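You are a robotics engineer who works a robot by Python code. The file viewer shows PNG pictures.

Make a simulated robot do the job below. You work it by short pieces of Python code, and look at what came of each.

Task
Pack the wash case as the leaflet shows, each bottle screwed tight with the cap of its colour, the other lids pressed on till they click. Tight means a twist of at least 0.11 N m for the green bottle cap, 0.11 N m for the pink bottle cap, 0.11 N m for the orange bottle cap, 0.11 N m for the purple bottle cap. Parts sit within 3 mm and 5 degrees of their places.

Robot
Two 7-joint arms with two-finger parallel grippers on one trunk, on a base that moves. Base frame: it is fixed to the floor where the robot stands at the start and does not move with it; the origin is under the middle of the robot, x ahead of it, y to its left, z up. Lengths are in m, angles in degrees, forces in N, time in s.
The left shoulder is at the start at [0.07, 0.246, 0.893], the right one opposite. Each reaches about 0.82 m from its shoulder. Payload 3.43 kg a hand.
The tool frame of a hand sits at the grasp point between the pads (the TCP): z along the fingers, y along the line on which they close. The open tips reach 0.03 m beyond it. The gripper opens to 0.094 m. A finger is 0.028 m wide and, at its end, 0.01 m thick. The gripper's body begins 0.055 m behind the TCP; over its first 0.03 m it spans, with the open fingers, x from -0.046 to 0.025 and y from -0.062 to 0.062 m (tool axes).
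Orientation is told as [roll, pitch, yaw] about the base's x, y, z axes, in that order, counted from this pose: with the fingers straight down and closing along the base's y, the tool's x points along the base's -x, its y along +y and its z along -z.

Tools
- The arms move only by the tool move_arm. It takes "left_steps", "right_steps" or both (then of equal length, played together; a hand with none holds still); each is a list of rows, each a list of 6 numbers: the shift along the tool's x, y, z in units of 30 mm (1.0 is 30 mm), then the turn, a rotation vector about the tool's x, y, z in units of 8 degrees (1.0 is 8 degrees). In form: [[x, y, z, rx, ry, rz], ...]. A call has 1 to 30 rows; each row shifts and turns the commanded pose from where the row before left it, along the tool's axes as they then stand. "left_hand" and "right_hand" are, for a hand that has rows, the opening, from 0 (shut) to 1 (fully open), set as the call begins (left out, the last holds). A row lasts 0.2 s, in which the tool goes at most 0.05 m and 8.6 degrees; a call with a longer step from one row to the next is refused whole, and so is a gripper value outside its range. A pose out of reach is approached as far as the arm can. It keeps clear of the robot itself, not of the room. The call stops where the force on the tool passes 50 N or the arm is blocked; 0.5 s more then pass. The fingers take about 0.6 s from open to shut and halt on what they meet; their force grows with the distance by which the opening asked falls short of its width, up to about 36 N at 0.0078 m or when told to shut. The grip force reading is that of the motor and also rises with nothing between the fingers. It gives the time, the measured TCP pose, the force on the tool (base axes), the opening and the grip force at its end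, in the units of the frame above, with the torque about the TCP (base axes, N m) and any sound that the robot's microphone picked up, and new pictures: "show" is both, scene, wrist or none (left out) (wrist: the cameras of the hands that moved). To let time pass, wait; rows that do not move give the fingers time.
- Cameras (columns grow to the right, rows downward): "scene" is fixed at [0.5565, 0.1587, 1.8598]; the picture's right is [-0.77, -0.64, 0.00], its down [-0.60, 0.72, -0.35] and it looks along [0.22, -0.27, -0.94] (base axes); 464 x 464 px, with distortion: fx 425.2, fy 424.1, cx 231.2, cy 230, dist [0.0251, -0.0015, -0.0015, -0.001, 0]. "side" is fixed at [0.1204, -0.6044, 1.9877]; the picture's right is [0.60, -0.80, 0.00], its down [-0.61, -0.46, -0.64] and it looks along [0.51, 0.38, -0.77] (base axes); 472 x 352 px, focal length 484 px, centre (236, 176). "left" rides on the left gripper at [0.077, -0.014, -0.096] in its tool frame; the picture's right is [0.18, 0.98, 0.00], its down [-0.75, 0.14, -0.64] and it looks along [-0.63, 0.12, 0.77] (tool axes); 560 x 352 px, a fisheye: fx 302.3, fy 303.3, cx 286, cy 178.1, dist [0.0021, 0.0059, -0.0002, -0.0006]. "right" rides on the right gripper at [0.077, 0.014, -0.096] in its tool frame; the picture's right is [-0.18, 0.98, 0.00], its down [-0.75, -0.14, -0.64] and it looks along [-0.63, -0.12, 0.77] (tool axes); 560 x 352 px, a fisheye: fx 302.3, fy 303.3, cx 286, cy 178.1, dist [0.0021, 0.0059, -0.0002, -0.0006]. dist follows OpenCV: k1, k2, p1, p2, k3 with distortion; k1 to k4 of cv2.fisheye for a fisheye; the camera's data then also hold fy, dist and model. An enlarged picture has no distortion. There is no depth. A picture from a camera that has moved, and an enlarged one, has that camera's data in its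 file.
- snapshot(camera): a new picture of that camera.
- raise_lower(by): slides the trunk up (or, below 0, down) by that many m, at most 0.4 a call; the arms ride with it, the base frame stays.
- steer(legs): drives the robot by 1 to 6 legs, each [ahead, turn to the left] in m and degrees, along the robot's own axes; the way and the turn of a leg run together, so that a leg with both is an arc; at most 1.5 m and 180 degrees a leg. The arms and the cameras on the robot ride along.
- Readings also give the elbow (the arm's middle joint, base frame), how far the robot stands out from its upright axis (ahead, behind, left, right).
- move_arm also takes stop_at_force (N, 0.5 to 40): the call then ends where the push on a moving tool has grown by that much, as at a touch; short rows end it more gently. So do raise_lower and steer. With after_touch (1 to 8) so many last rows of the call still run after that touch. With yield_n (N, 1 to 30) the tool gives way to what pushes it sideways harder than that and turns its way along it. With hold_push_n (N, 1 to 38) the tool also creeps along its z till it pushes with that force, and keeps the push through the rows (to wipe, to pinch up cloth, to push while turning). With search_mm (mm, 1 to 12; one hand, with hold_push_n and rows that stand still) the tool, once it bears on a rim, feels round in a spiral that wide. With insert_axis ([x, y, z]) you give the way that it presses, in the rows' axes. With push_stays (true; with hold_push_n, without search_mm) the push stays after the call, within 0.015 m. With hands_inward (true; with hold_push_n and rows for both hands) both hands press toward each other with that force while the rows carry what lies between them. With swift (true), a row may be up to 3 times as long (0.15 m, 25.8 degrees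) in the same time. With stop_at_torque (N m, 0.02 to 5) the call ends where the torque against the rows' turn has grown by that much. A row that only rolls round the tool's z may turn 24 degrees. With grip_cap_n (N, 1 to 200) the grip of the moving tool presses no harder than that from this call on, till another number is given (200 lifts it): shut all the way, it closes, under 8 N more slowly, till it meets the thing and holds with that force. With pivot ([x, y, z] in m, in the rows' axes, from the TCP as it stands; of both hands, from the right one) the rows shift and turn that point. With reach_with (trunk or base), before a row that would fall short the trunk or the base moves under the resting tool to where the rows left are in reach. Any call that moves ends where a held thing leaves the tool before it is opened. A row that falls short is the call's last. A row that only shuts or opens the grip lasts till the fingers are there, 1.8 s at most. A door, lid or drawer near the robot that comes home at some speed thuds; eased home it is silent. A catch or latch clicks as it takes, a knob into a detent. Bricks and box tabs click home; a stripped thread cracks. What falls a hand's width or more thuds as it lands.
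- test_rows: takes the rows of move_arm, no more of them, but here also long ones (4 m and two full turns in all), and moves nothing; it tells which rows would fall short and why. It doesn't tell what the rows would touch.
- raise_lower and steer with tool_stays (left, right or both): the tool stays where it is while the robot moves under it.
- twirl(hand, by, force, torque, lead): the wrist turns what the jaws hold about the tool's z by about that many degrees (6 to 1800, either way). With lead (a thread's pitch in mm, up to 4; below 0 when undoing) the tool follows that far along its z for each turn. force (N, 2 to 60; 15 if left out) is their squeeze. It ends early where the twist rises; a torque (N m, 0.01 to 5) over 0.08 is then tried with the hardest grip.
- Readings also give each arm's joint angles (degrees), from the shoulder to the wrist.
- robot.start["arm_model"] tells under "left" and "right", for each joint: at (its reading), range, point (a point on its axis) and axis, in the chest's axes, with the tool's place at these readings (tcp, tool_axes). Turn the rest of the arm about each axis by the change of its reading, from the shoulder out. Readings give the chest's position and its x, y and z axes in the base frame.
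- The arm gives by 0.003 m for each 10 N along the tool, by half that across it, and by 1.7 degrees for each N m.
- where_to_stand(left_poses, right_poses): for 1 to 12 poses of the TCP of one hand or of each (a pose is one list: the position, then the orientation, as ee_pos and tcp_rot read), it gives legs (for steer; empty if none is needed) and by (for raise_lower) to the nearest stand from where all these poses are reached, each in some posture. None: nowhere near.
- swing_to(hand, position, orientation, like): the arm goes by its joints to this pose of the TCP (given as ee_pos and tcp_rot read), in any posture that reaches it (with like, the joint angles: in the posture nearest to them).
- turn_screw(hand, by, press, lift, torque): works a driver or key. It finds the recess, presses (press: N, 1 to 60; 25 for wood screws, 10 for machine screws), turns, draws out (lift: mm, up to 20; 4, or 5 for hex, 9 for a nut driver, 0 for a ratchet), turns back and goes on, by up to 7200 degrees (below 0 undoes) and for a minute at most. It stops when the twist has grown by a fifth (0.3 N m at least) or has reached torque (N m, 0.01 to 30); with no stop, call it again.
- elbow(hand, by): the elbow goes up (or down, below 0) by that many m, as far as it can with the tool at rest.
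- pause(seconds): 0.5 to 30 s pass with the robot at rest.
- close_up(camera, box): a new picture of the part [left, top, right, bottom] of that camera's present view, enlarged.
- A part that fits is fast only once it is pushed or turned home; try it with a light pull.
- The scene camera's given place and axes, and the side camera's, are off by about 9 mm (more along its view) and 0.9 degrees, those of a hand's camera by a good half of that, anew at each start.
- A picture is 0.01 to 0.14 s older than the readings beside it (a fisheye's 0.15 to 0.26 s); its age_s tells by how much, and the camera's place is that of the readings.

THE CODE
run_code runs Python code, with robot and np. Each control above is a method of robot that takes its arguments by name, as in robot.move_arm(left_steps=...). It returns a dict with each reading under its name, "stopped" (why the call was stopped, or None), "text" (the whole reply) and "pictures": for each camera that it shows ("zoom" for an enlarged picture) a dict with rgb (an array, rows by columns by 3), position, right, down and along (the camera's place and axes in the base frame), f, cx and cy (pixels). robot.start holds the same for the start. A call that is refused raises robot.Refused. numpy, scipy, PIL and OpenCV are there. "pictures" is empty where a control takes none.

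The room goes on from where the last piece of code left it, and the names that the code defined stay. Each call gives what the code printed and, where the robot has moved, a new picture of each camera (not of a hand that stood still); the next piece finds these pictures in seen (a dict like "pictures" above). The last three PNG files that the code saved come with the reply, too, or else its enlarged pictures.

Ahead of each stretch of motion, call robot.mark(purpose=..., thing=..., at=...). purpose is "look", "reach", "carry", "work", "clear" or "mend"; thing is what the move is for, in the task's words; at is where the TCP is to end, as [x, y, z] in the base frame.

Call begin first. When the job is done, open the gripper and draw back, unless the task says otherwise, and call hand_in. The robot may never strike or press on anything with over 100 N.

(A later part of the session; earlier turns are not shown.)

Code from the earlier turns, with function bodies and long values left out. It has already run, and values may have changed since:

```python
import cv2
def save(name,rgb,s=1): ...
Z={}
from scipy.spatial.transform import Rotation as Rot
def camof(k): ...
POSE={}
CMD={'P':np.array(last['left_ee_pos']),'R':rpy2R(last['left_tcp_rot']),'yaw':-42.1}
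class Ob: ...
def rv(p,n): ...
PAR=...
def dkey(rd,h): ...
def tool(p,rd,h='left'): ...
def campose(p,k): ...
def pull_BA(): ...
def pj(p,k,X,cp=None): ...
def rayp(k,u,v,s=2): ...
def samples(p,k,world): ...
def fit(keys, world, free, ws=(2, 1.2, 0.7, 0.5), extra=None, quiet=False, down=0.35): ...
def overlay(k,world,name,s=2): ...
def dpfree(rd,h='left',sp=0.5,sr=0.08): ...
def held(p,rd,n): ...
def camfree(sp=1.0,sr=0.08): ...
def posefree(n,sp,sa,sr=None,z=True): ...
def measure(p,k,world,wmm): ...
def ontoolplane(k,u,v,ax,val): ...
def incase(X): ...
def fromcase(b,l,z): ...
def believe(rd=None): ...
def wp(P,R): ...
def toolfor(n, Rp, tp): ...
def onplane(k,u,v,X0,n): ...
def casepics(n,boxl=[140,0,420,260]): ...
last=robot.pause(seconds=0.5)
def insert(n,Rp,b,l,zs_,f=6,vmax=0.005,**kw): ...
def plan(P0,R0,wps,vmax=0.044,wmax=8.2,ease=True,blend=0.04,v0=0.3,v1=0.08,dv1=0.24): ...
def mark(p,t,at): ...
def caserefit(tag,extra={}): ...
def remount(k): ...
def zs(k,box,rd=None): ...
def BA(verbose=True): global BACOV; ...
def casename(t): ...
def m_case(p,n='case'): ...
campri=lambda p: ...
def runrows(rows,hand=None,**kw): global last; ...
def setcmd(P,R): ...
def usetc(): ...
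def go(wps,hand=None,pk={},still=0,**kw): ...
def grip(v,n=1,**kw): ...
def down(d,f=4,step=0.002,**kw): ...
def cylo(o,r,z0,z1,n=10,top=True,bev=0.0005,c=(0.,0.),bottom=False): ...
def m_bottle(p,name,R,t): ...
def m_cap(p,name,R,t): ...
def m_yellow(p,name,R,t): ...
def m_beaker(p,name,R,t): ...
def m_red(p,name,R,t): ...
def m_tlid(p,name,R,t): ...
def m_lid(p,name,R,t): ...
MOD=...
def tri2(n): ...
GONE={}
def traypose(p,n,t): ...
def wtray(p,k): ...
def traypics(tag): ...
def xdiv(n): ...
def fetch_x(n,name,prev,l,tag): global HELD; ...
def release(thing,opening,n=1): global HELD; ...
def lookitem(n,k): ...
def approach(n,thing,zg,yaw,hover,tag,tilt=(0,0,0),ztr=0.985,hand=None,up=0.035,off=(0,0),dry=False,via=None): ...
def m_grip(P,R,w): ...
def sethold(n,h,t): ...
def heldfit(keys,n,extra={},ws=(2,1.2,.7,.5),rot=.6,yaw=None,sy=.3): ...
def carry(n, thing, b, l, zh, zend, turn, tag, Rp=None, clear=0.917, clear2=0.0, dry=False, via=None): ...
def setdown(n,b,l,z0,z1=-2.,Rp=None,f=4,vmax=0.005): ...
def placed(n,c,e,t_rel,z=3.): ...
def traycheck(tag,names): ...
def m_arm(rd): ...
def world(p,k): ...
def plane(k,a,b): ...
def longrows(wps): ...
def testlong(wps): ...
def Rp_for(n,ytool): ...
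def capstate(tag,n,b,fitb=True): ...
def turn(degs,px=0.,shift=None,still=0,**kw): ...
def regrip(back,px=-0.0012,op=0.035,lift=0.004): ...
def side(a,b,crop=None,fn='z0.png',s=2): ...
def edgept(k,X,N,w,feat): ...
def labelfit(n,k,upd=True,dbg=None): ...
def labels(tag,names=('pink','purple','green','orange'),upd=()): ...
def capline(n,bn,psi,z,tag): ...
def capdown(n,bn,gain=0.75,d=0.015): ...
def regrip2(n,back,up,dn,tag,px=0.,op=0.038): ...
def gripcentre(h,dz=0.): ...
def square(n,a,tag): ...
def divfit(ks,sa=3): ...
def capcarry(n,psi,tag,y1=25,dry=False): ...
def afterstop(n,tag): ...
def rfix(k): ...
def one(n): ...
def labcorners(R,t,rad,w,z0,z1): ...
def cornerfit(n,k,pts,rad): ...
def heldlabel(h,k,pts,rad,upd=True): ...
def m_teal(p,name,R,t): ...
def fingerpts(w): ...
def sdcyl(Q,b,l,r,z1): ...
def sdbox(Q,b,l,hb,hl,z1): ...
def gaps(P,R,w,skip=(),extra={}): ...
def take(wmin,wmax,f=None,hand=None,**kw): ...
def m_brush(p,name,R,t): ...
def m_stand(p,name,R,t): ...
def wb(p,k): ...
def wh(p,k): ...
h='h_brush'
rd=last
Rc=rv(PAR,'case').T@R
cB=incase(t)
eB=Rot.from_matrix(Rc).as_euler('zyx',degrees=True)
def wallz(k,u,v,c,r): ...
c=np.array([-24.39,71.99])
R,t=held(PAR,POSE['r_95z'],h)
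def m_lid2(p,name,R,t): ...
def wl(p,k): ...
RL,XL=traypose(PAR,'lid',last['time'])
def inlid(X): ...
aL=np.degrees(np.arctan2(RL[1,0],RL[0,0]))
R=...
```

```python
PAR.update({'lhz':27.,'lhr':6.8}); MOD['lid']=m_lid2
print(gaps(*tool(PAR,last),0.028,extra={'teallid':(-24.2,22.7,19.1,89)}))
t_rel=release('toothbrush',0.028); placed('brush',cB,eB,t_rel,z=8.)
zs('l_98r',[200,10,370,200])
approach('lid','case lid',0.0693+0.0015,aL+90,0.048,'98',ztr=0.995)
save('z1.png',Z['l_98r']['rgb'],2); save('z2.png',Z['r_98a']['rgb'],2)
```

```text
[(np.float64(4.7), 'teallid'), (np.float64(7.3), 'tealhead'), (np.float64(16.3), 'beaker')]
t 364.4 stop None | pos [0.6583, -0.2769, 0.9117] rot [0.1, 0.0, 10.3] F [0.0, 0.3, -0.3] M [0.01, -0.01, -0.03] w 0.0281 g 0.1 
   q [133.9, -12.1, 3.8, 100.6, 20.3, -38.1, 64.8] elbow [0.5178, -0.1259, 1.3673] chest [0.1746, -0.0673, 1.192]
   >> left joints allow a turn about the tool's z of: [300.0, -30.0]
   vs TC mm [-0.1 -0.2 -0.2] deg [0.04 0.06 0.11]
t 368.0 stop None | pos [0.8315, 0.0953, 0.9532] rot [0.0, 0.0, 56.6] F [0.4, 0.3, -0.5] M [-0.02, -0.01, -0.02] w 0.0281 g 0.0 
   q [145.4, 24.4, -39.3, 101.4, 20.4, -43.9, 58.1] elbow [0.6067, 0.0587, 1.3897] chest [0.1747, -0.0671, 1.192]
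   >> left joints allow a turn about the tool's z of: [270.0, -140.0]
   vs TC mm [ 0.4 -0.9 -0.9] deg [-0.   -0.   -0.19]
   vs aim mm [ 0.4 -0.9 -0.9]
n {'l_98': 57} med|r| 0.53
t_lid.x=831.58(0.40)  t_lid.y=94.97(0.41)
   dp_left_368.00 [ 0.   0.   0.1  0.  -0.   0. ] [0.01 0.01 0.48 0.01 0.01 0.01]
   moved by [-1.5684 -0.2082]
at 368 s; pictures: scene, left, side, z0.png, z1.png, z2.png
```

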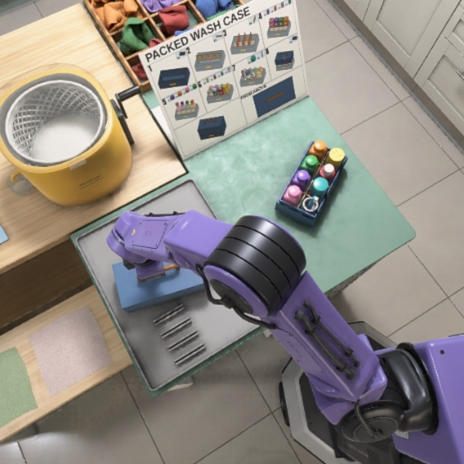

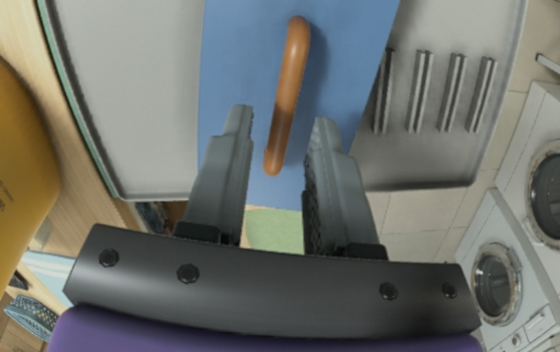

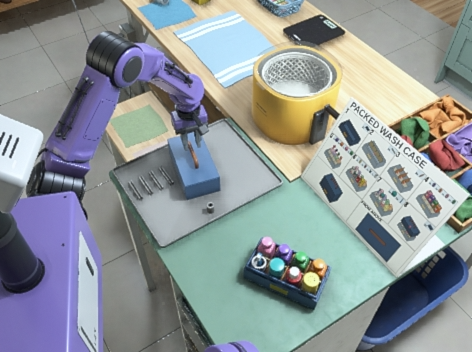

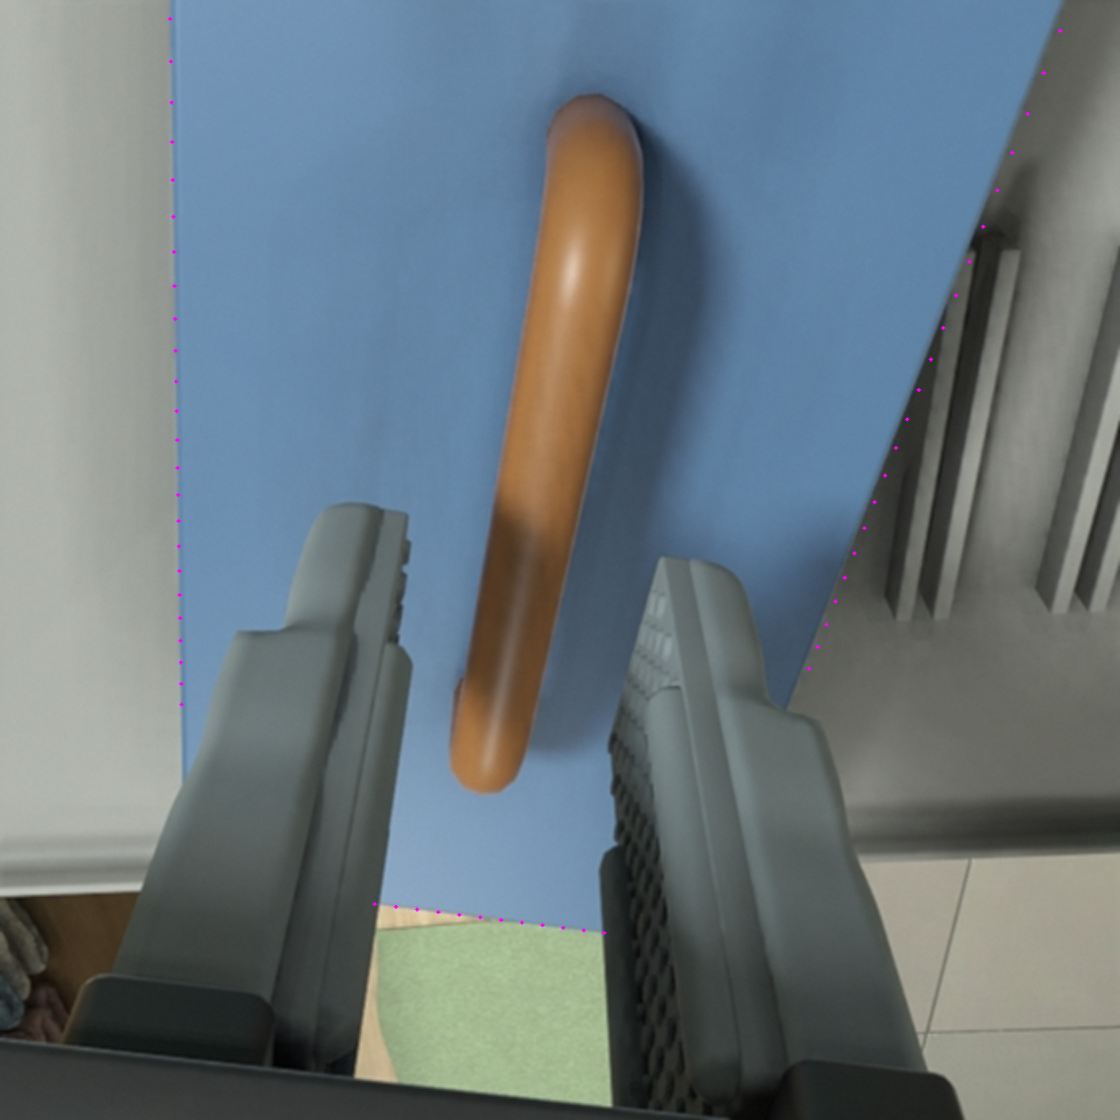

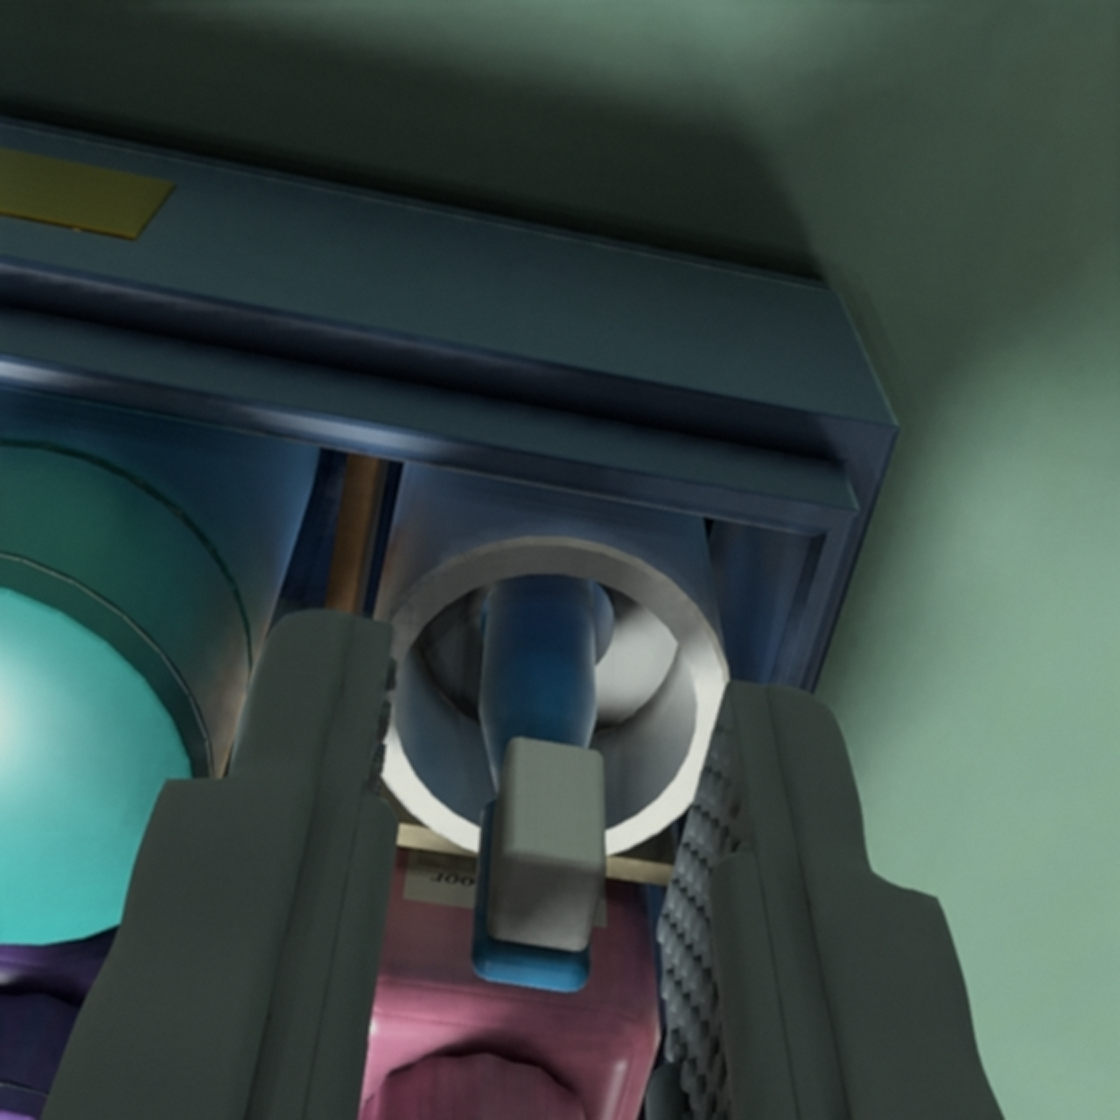

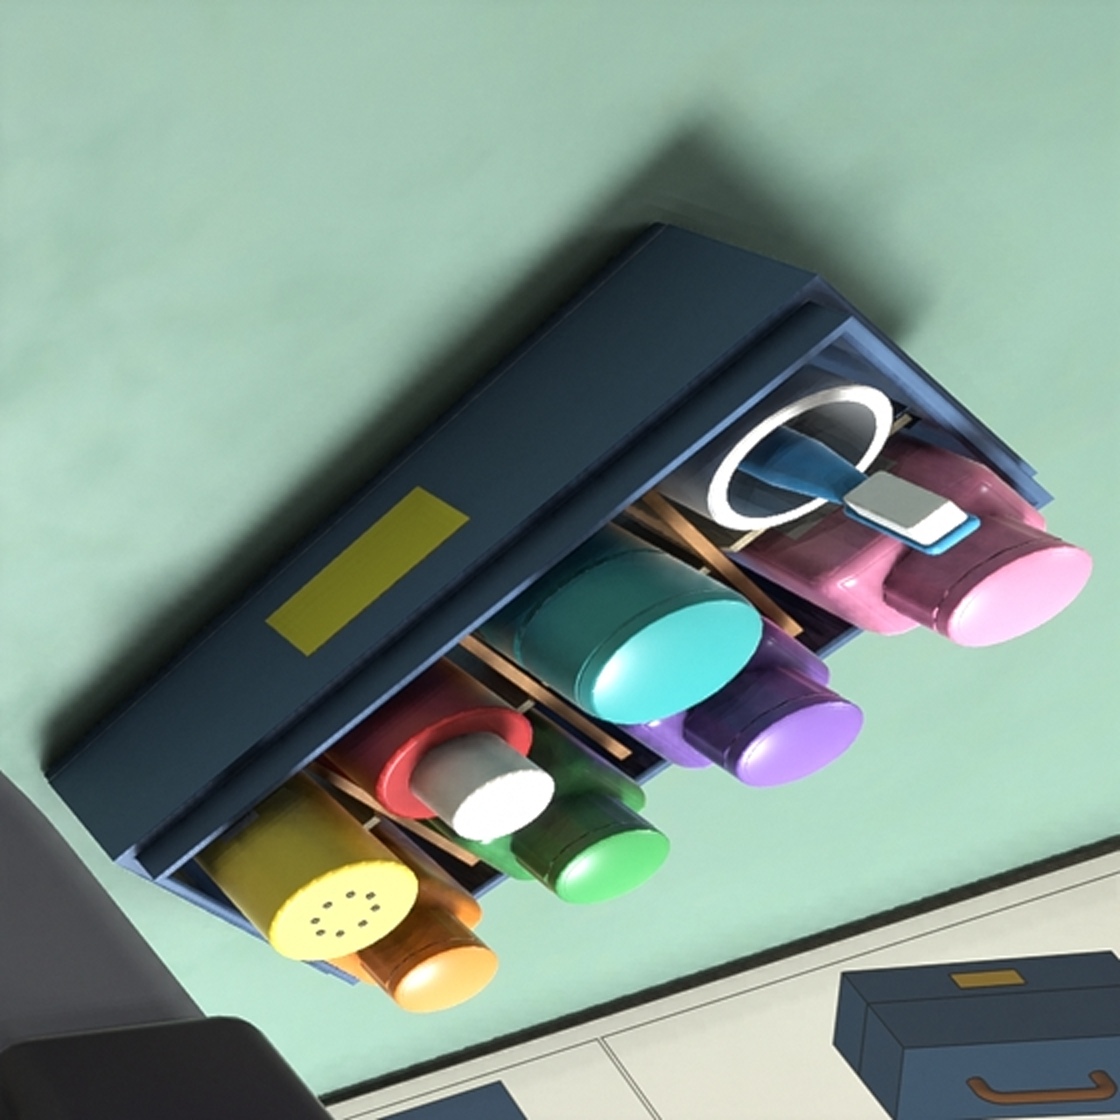

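```python
zs('sc_98z',[272,135,352,228]); zs('si_98z',[240,228,335,312]); zs('r_98z',[470,90,560,185]); rfix('r_98a')
names=['pink','purple','green','orange','beaker','teal','red','yellow','brush','teal_lid','cap_pink','cap_purple','cap_green','cap_orange']
ex={}
for q in names: ex['c_%s.x'%q]=(None,1.); ex['c_%s.y'%q]=(None,1.)
for q in names[:4]+['brush']: ex['c_%s.a'%q]=(None,2.)
for q in names[8:]: ex['c_%s.z'%q]=(None,1.)
ex['c_brush.rx']=(0.,2.); ex['c_brush.ry']=(0.,2.)
kk=['sc_98z','si_98z','r_98a','r_98z']
fit(kk,world,{**posefree('case',1.,.4,z=False),**dpfree(POSE['r_98a'],'right'),**ex},ws=(1.5,1,.7,.5),quiet=True)
print('case',[round(PAR['case.'+a],2) for a in 'xya'])
for q in names: print(q,[round(PAR.get('c_%s.%s'%(q,a),0),1) for a in('x','y','z','a','rx','ry')])
print({q:[round(PAR.get(q+'.'+a,0),1) for a in('x','y','z','a','rx','ry')] for q in('pL','p1','p2','p3')})
overlay('sc_98z',world,'z0.png'); overlay('si_98z',world,'z1.png'); save('z2.png',Z['r_98z']['rgb'],2)
```

```text
case [697.28, -341.5, 10.1]
pink [24.2, 72.4, 3.0, -180.7, 0, 0]
purple [24.5, 23.1, 3.0, -181.1, 0, 0]
green [23.6, -24.2, 3.0, -181.6, 0, 0]
orange [23.7, -72.7, 3.0, -180.4, 0, 0]
beaker [-24.8, 72.0, 3.3, 0, 0, 0]
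teal [-23.7, 23.1, 3.0, -180.0, 0, 0]
red [-23.7, -25.3, 3.0, 179.6, 0, 0]
yellow [-24.0, -71.6, 3.0, 180.0, 0, 0]
brush [-24.6, 71.1, 8.3, -180.7, 0.1, -0.6]
teal_lid [-24.1, 22.5, 64.0, -10.0, 0, 0]
cap_pink [24.4, 72.6, 76.0, 0, 0, 0]
cap_purple [24.5, 23.5, 75.8, 0, 0, 0]
cap_green [23.5, -24.0, 75.7, 0, 0, 0]
cap_orange [24.3, -73.3, 75.6, 0, 0, 0]
{'pL': [0.2, 0.1, 53.3, 90.0, -0.1, 0.1], 'p1': [0.0, -47.5, 52.8, 0.2, 0.2, 0.0], 'p2': [0.3, 0.0, 53.2, -1.2, 0, 0], 'p3': [0.2, 48.2, 53.6, -2.8, 0, 0]}
at 368 s; pictures: z0.png, z1.png, z2.png
```

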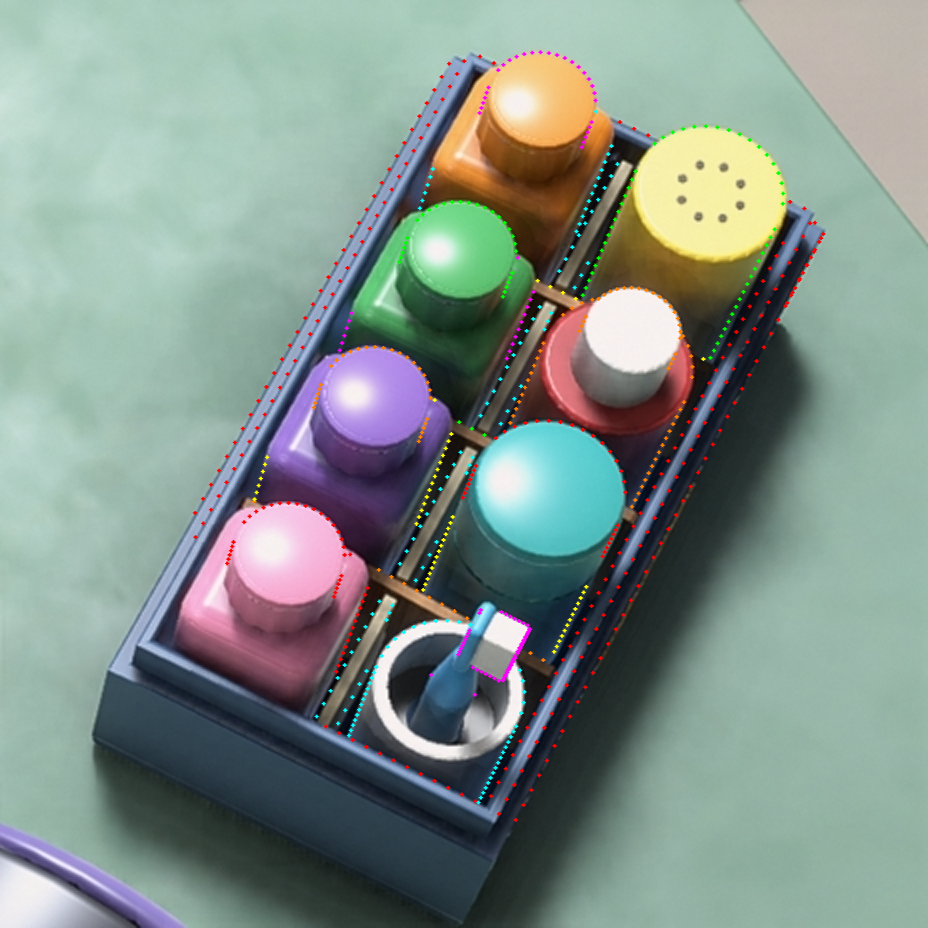

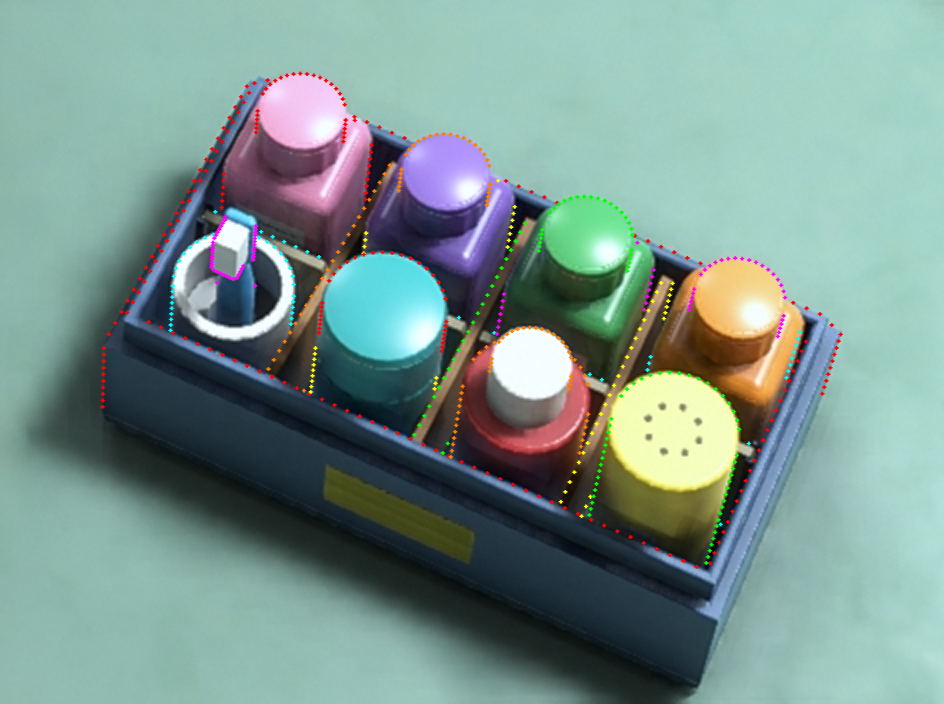

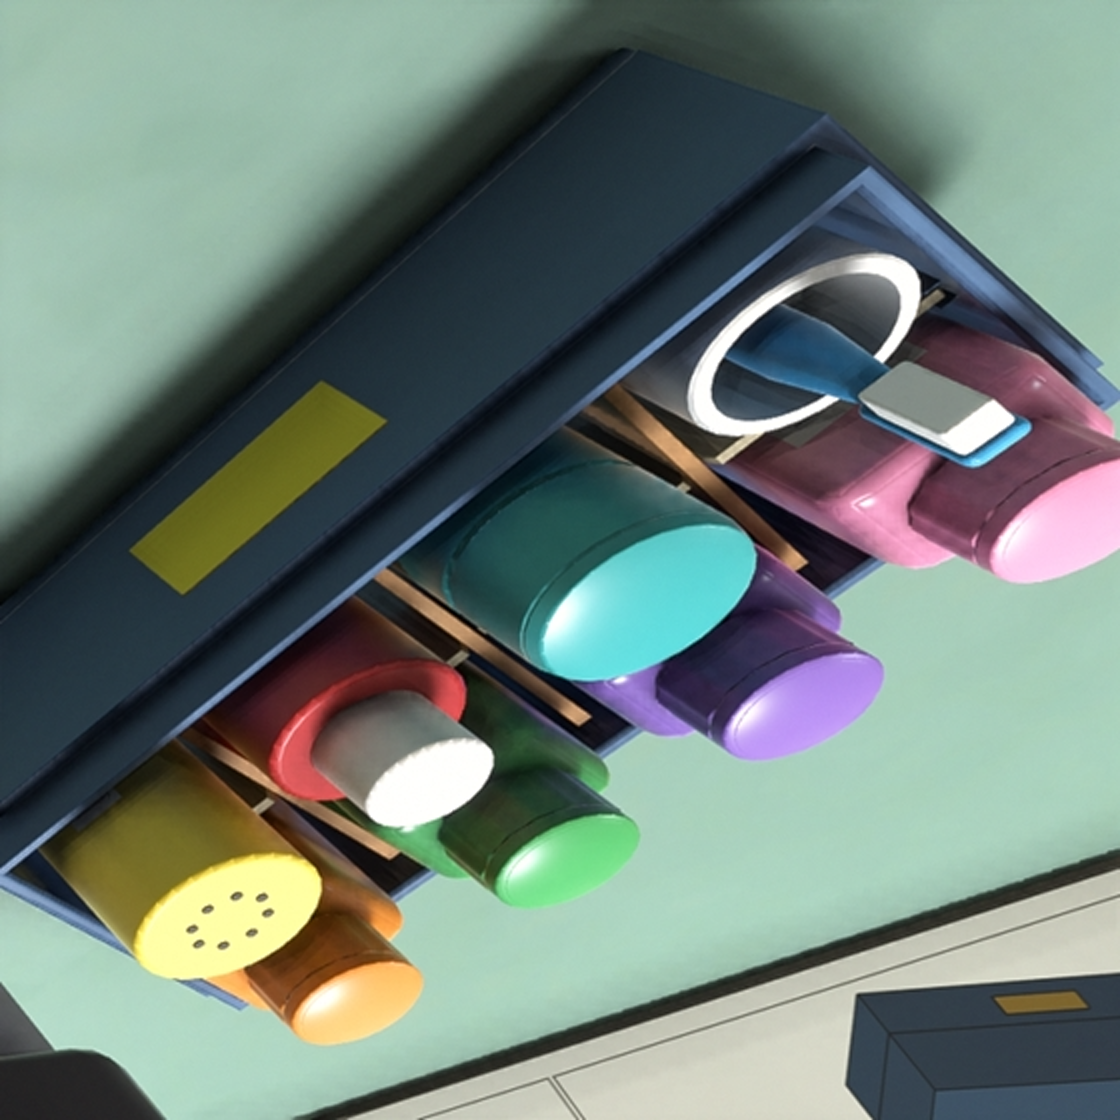

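```python
zs('si_98l',[160,95,240,205]); zs('sc_98l',[100,225,220,325]); zs('l_98w',[150,0,430,280]); zs('r_98l',[500,0,560,100]) if False else None
PAR.update({'t_lid.x':833.14,'t_lid.y':95.18})
def wl(p,k): rd=POSE[k]; return [m_grip(*tool(p,rd),rd['left_width']),m_lid2(p,'lid',*traypose(p,'lid',rd['time']))]+(m_arm(rd) if camof(k)!='left' else [])
fit(['sc_lid','si_98l','sc_98l'],wl,{'t_lid.x':(None,2.),'t_lid.y':(None,2.),'t_lid.a':(None,1.),'lB':(None,.4),'lL':(None,.4),'lH':(None,.6)},ws=(2,1.2,.7,.5))
fit(['l_98w'],wl,dpfree(last,'left',1.5,.15),ws=(3,2,1.2,.7,.5))
overlay('l_98w',wl,'z0.png'); overlay('si_98l',wl,'z1.png',3); overlay('sc_98l',wl,'z2.png')
```

```text
n {'sc_lid': 174, 'si_98l': 148, 'sc_98l': 68} med|r| 0.31
t_lid.x=833.18(0.11)  t_lid.y=95.15(0.07)  t_lid.a=-33.37(0.07)  lB=54.34(0.10)  lL=102.29(0.09)  lH=69.27(0.40)
n {'l_98w': 61} med|r| 0.35

   dp_left_368.00 [ 0.52 -0.72  1.48 -0.03  0.    0.01] [0.4  0.52 0.28 0.14 0.14 0.11]
at 368 s; pictures: z0.png, z1.png, z2.png
```

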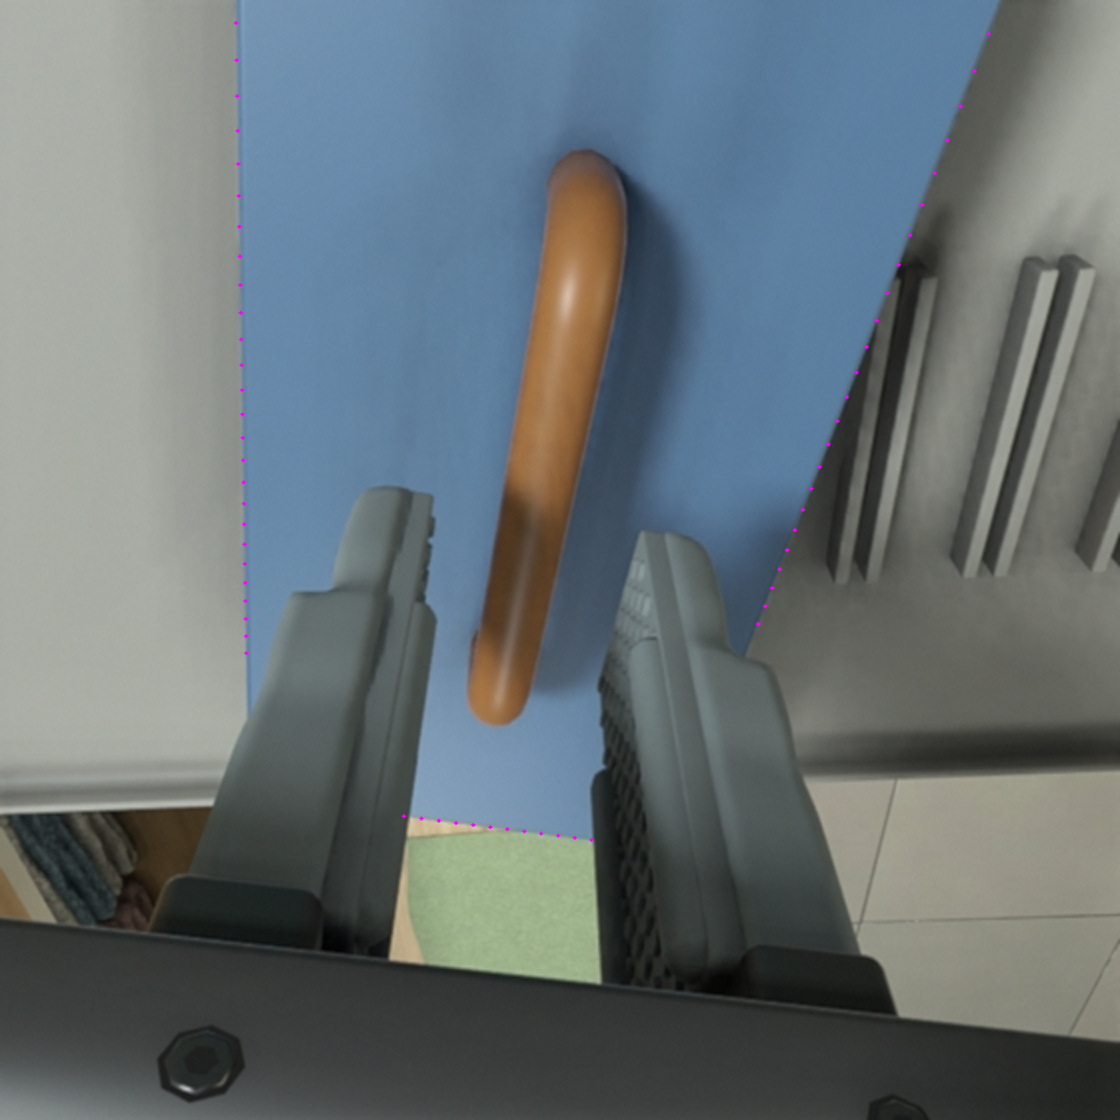

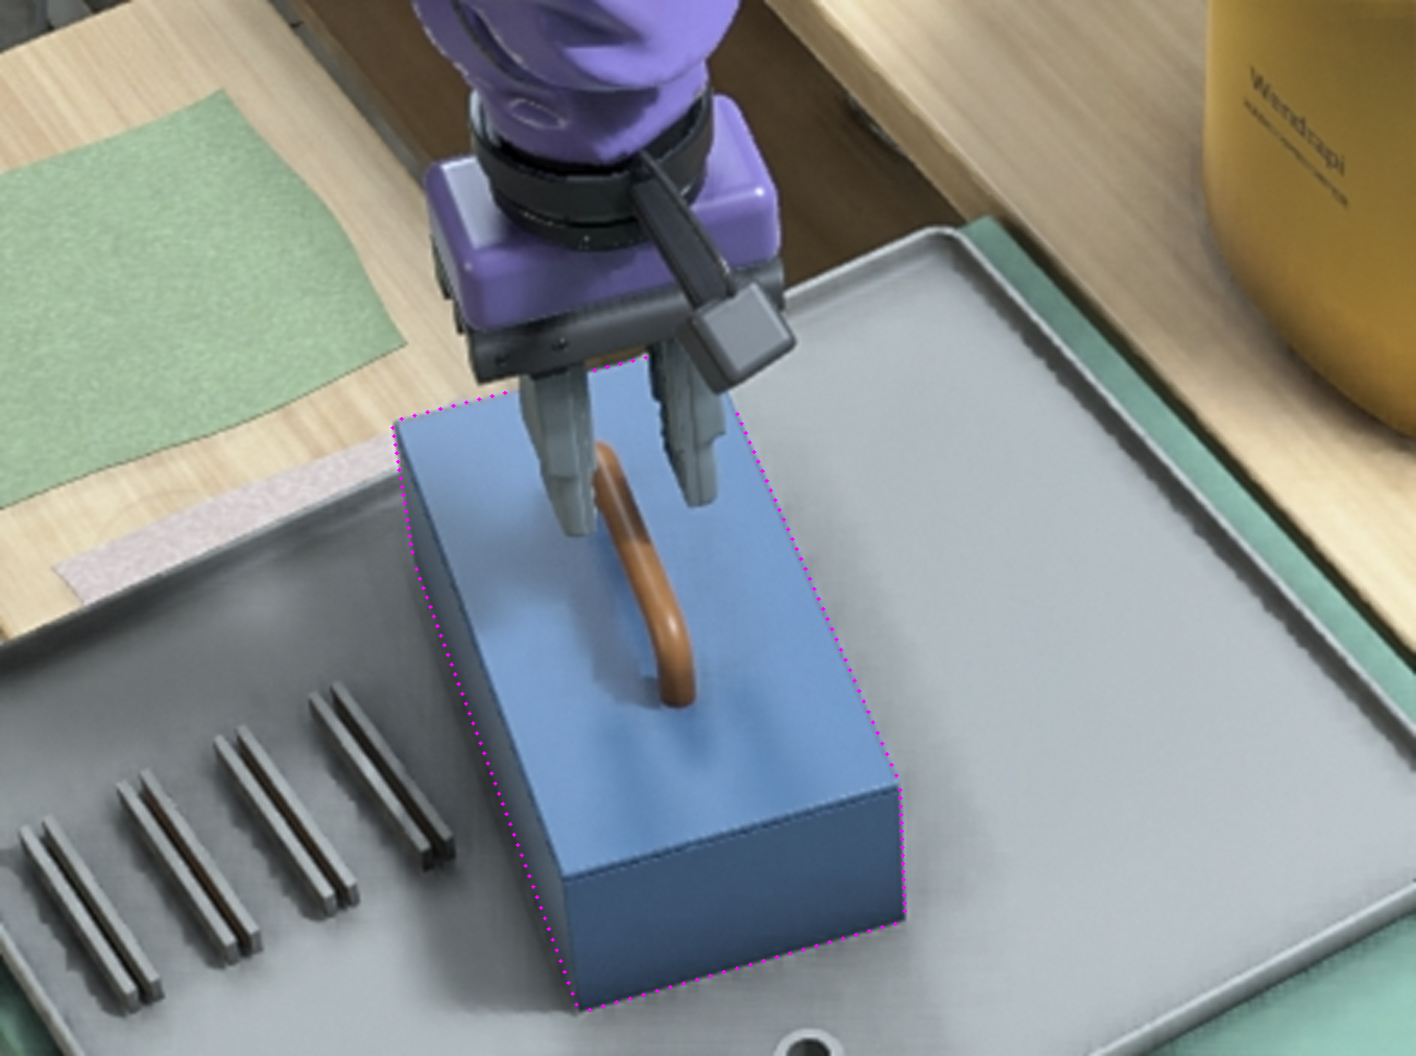

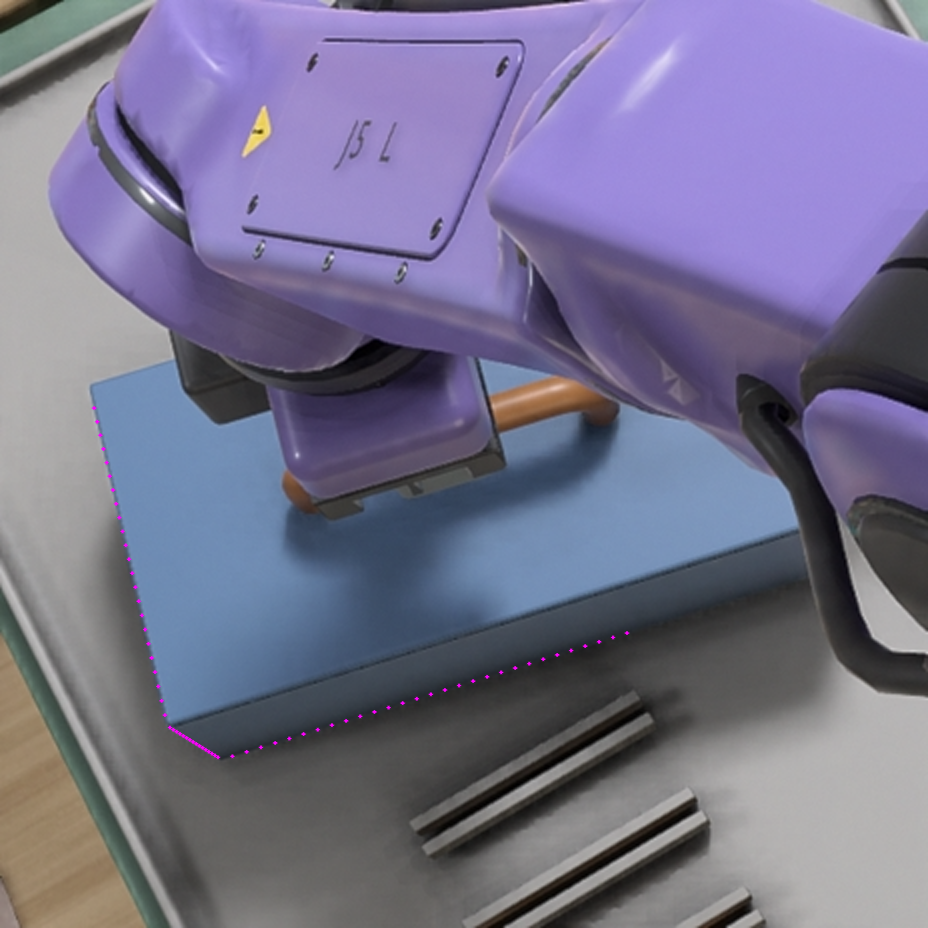

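```python
PAR[dkey(last,'left')+'.2']=0.5
believe(); RL,XL=traypose(PAR,'lid',last['time']); aL=np.degrees(np.arctan2(RL[1,0],RL[0,0])); yL=aL+90
G=XL+[0,0,0.0718+0.03]; d=CMD['P'][2]-G[2]; mark('reach','case lid',G)
r=go([(G+[0,0,d*0.55],yL),(G,yL)],pk=dict(vmax=0.014,v1=0.2,dv1=0.4),still=1)
zs('l_99',[120,0,460,300]); zs('si_99l',[160,105,240,205])
fit(['l_99'],wl,dpfree(last,'left',1.,.1),ws=(3,2,1.2,.7,.5))
P,Rt=tool(PAR,last); print('lid in tool',(Rt.T@(XL-P)*1000).round(2),np.degrees(np.arctan2(*(Rt.T@RL[:,0])[1::-1])))
overlay('l_99',wl,'z0.png'); save('z1.png',Z['si_99l']['rgb'],3)
```

```text
t 369.6 stop None | pos [0.83, 0.0982, 0.908] rot [0.0, 0.1, 56.6] F [-0.3, 0.1, 0.5] M [0.0, 0.01, -0.02] w 0.0281 g 0.0 
   q [139.4, 28.7, -36.3, 99.7, 19.5, -37.8, 55.4] elbow [0.6269, 0.0633, 1.3649] chest [0.1747, -0.0671, 1.192]
   >> left joints allow a turn about the tool's z of: [280.0, -140.0]
   vs TC mm [-0.4  0.7  0.8] deg [-0.11  0.06 -0.32]
   vs aim mm [-1.2  2.   0.9]
n {'l_99': 54} med|r| 0.27

   dp_left_369.60 [ 0.26 -0.17  0.25 -0.   -0.   -0.01] [0.56 0.84 0.21 0.1  0.1  0.08]
lid in tool [  0.86  -1.78 102.92] -90.18465657660327
at 370 s; pictures: scene, left, side, z0.png, z1.png
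```

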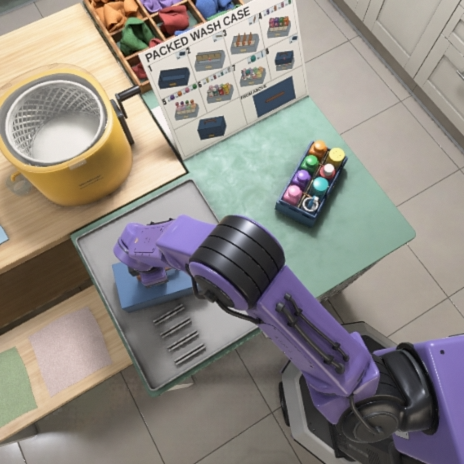

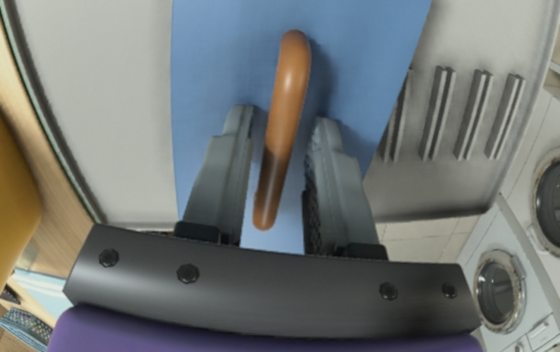

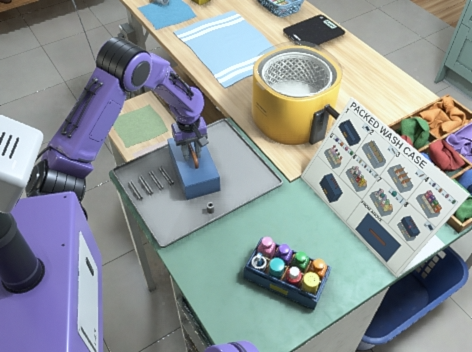

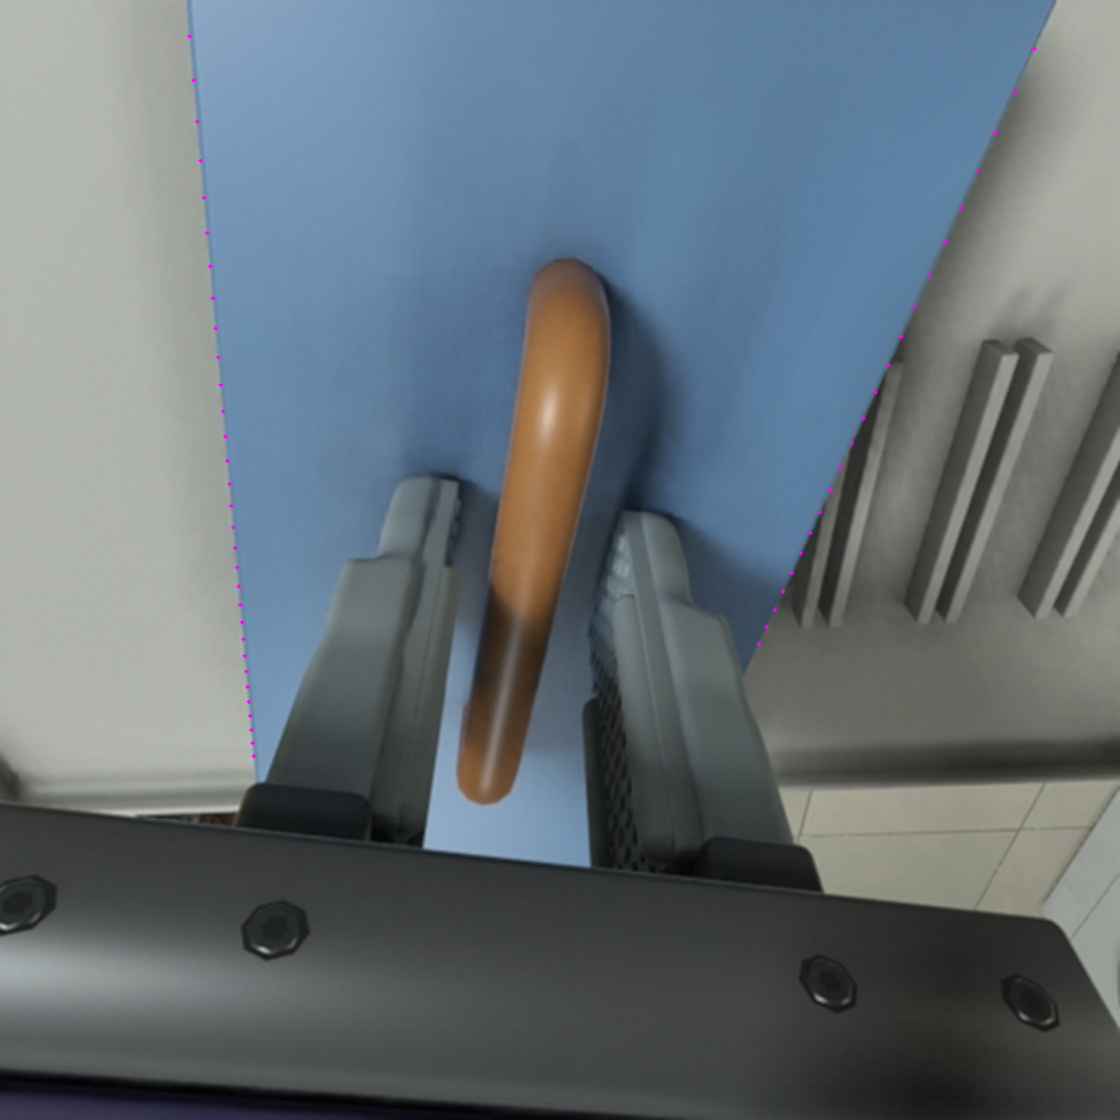

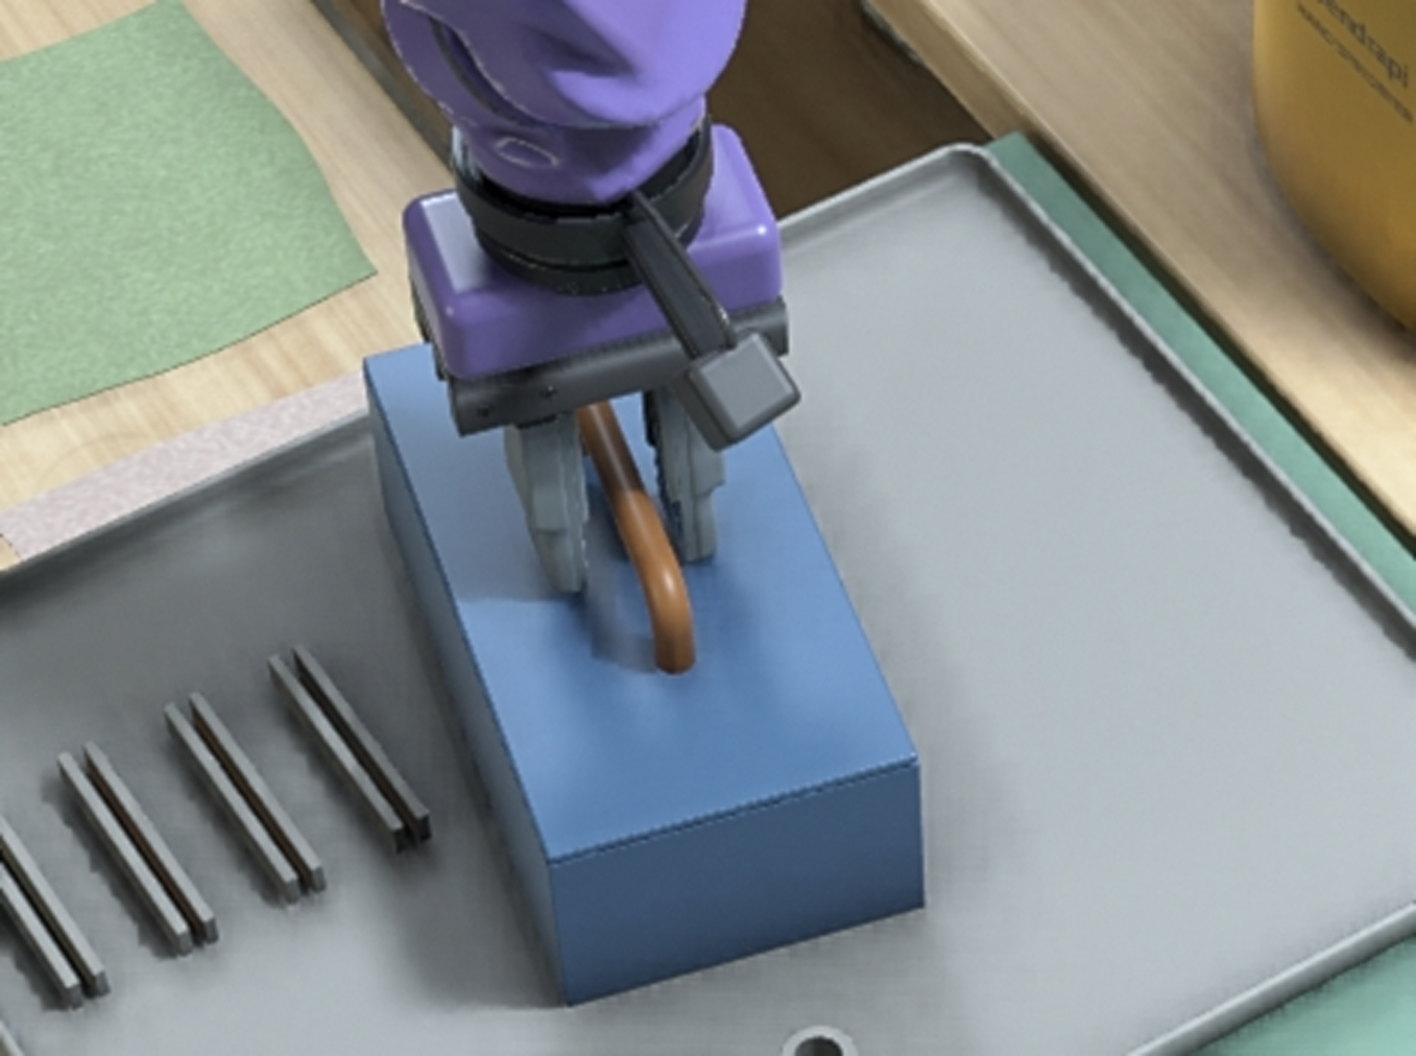

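```python
r=runrows([[0.4/30,-1.5/30,1.2/30,0,0,0],[0.]*6,[0.]*6,[0.]*6],0.0); usetc()
zs('l_100',[120,0,460,300]); zs('si_100l',[160,105,240,205]); zs('sc_100l',[100,225,220,325])
fit(['si_100l','sc_100l','l_100'],wl,{'t_lid.x':(None,1.),'t_lid.y':(None,1.),'t_lid.a':(None,.5),**dpfree(last,'left',.8,.1)},ws=(2,1.2,.7,.5))
GONE['lid']=r['time']-0.05; sethold('lid','h_lid',r['time']-0.1); n='lid'; h='h_lid'
print({k:round(v,2) for k,v in PAR.items() if k.startswith('h_lid')})
overlay('l_100',wl,'z0.png')
```

```text
t 370.5 stop None | pos [0.8306, 0.0976, 0.9076] rot [-0.1, 0.0, 56.6] F [-1.9, 1.9, 7.7] M [-0.11, 0.17, -0.01] w 0.0111 g 35.7 
   q [139.2, 28.7, -36.2, 99.5, 19.5, -37.9, 55.5] elbow [0.6287, 0.0631, 1.3631] chest [0.1737, -0.0679, 1.192]
   >> left joints allow a turn about the tool's z of: [280.0, -140.0]
   vs TC mm [-0.7  1.   1.3] deg [-0.07 -0.09 -0.28]
n {'si_100l': 128, 'sc_100l': 63, 'l_100': 65} med|r| 0.34
t_lid.x=832.19(0.13)  t_lid.y=95.26(0.11)  t_lid.a=-33.62(0.08)
   dp_left_370.50 [ 0.34 -0.23  0.62  0.   -0.01 -0.01] [0.46 0.67 0.19 0.09 0.1  0.08]
in hand [   1.3   -0.2 -102.9] [-0.1 -0.  89.9]
{'h_lid.x': np.float64(1.34), 'h_lid.y': 0.0, 'h_lid.z': np.float64(-102.89), 'h_lid.rx': 0.0, 'h_lid.ry': np.float64(-0.0), 'h_lid.a': np.float64(89.93)}
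at 371 s; pictures: scene, left, side, z0.png
```

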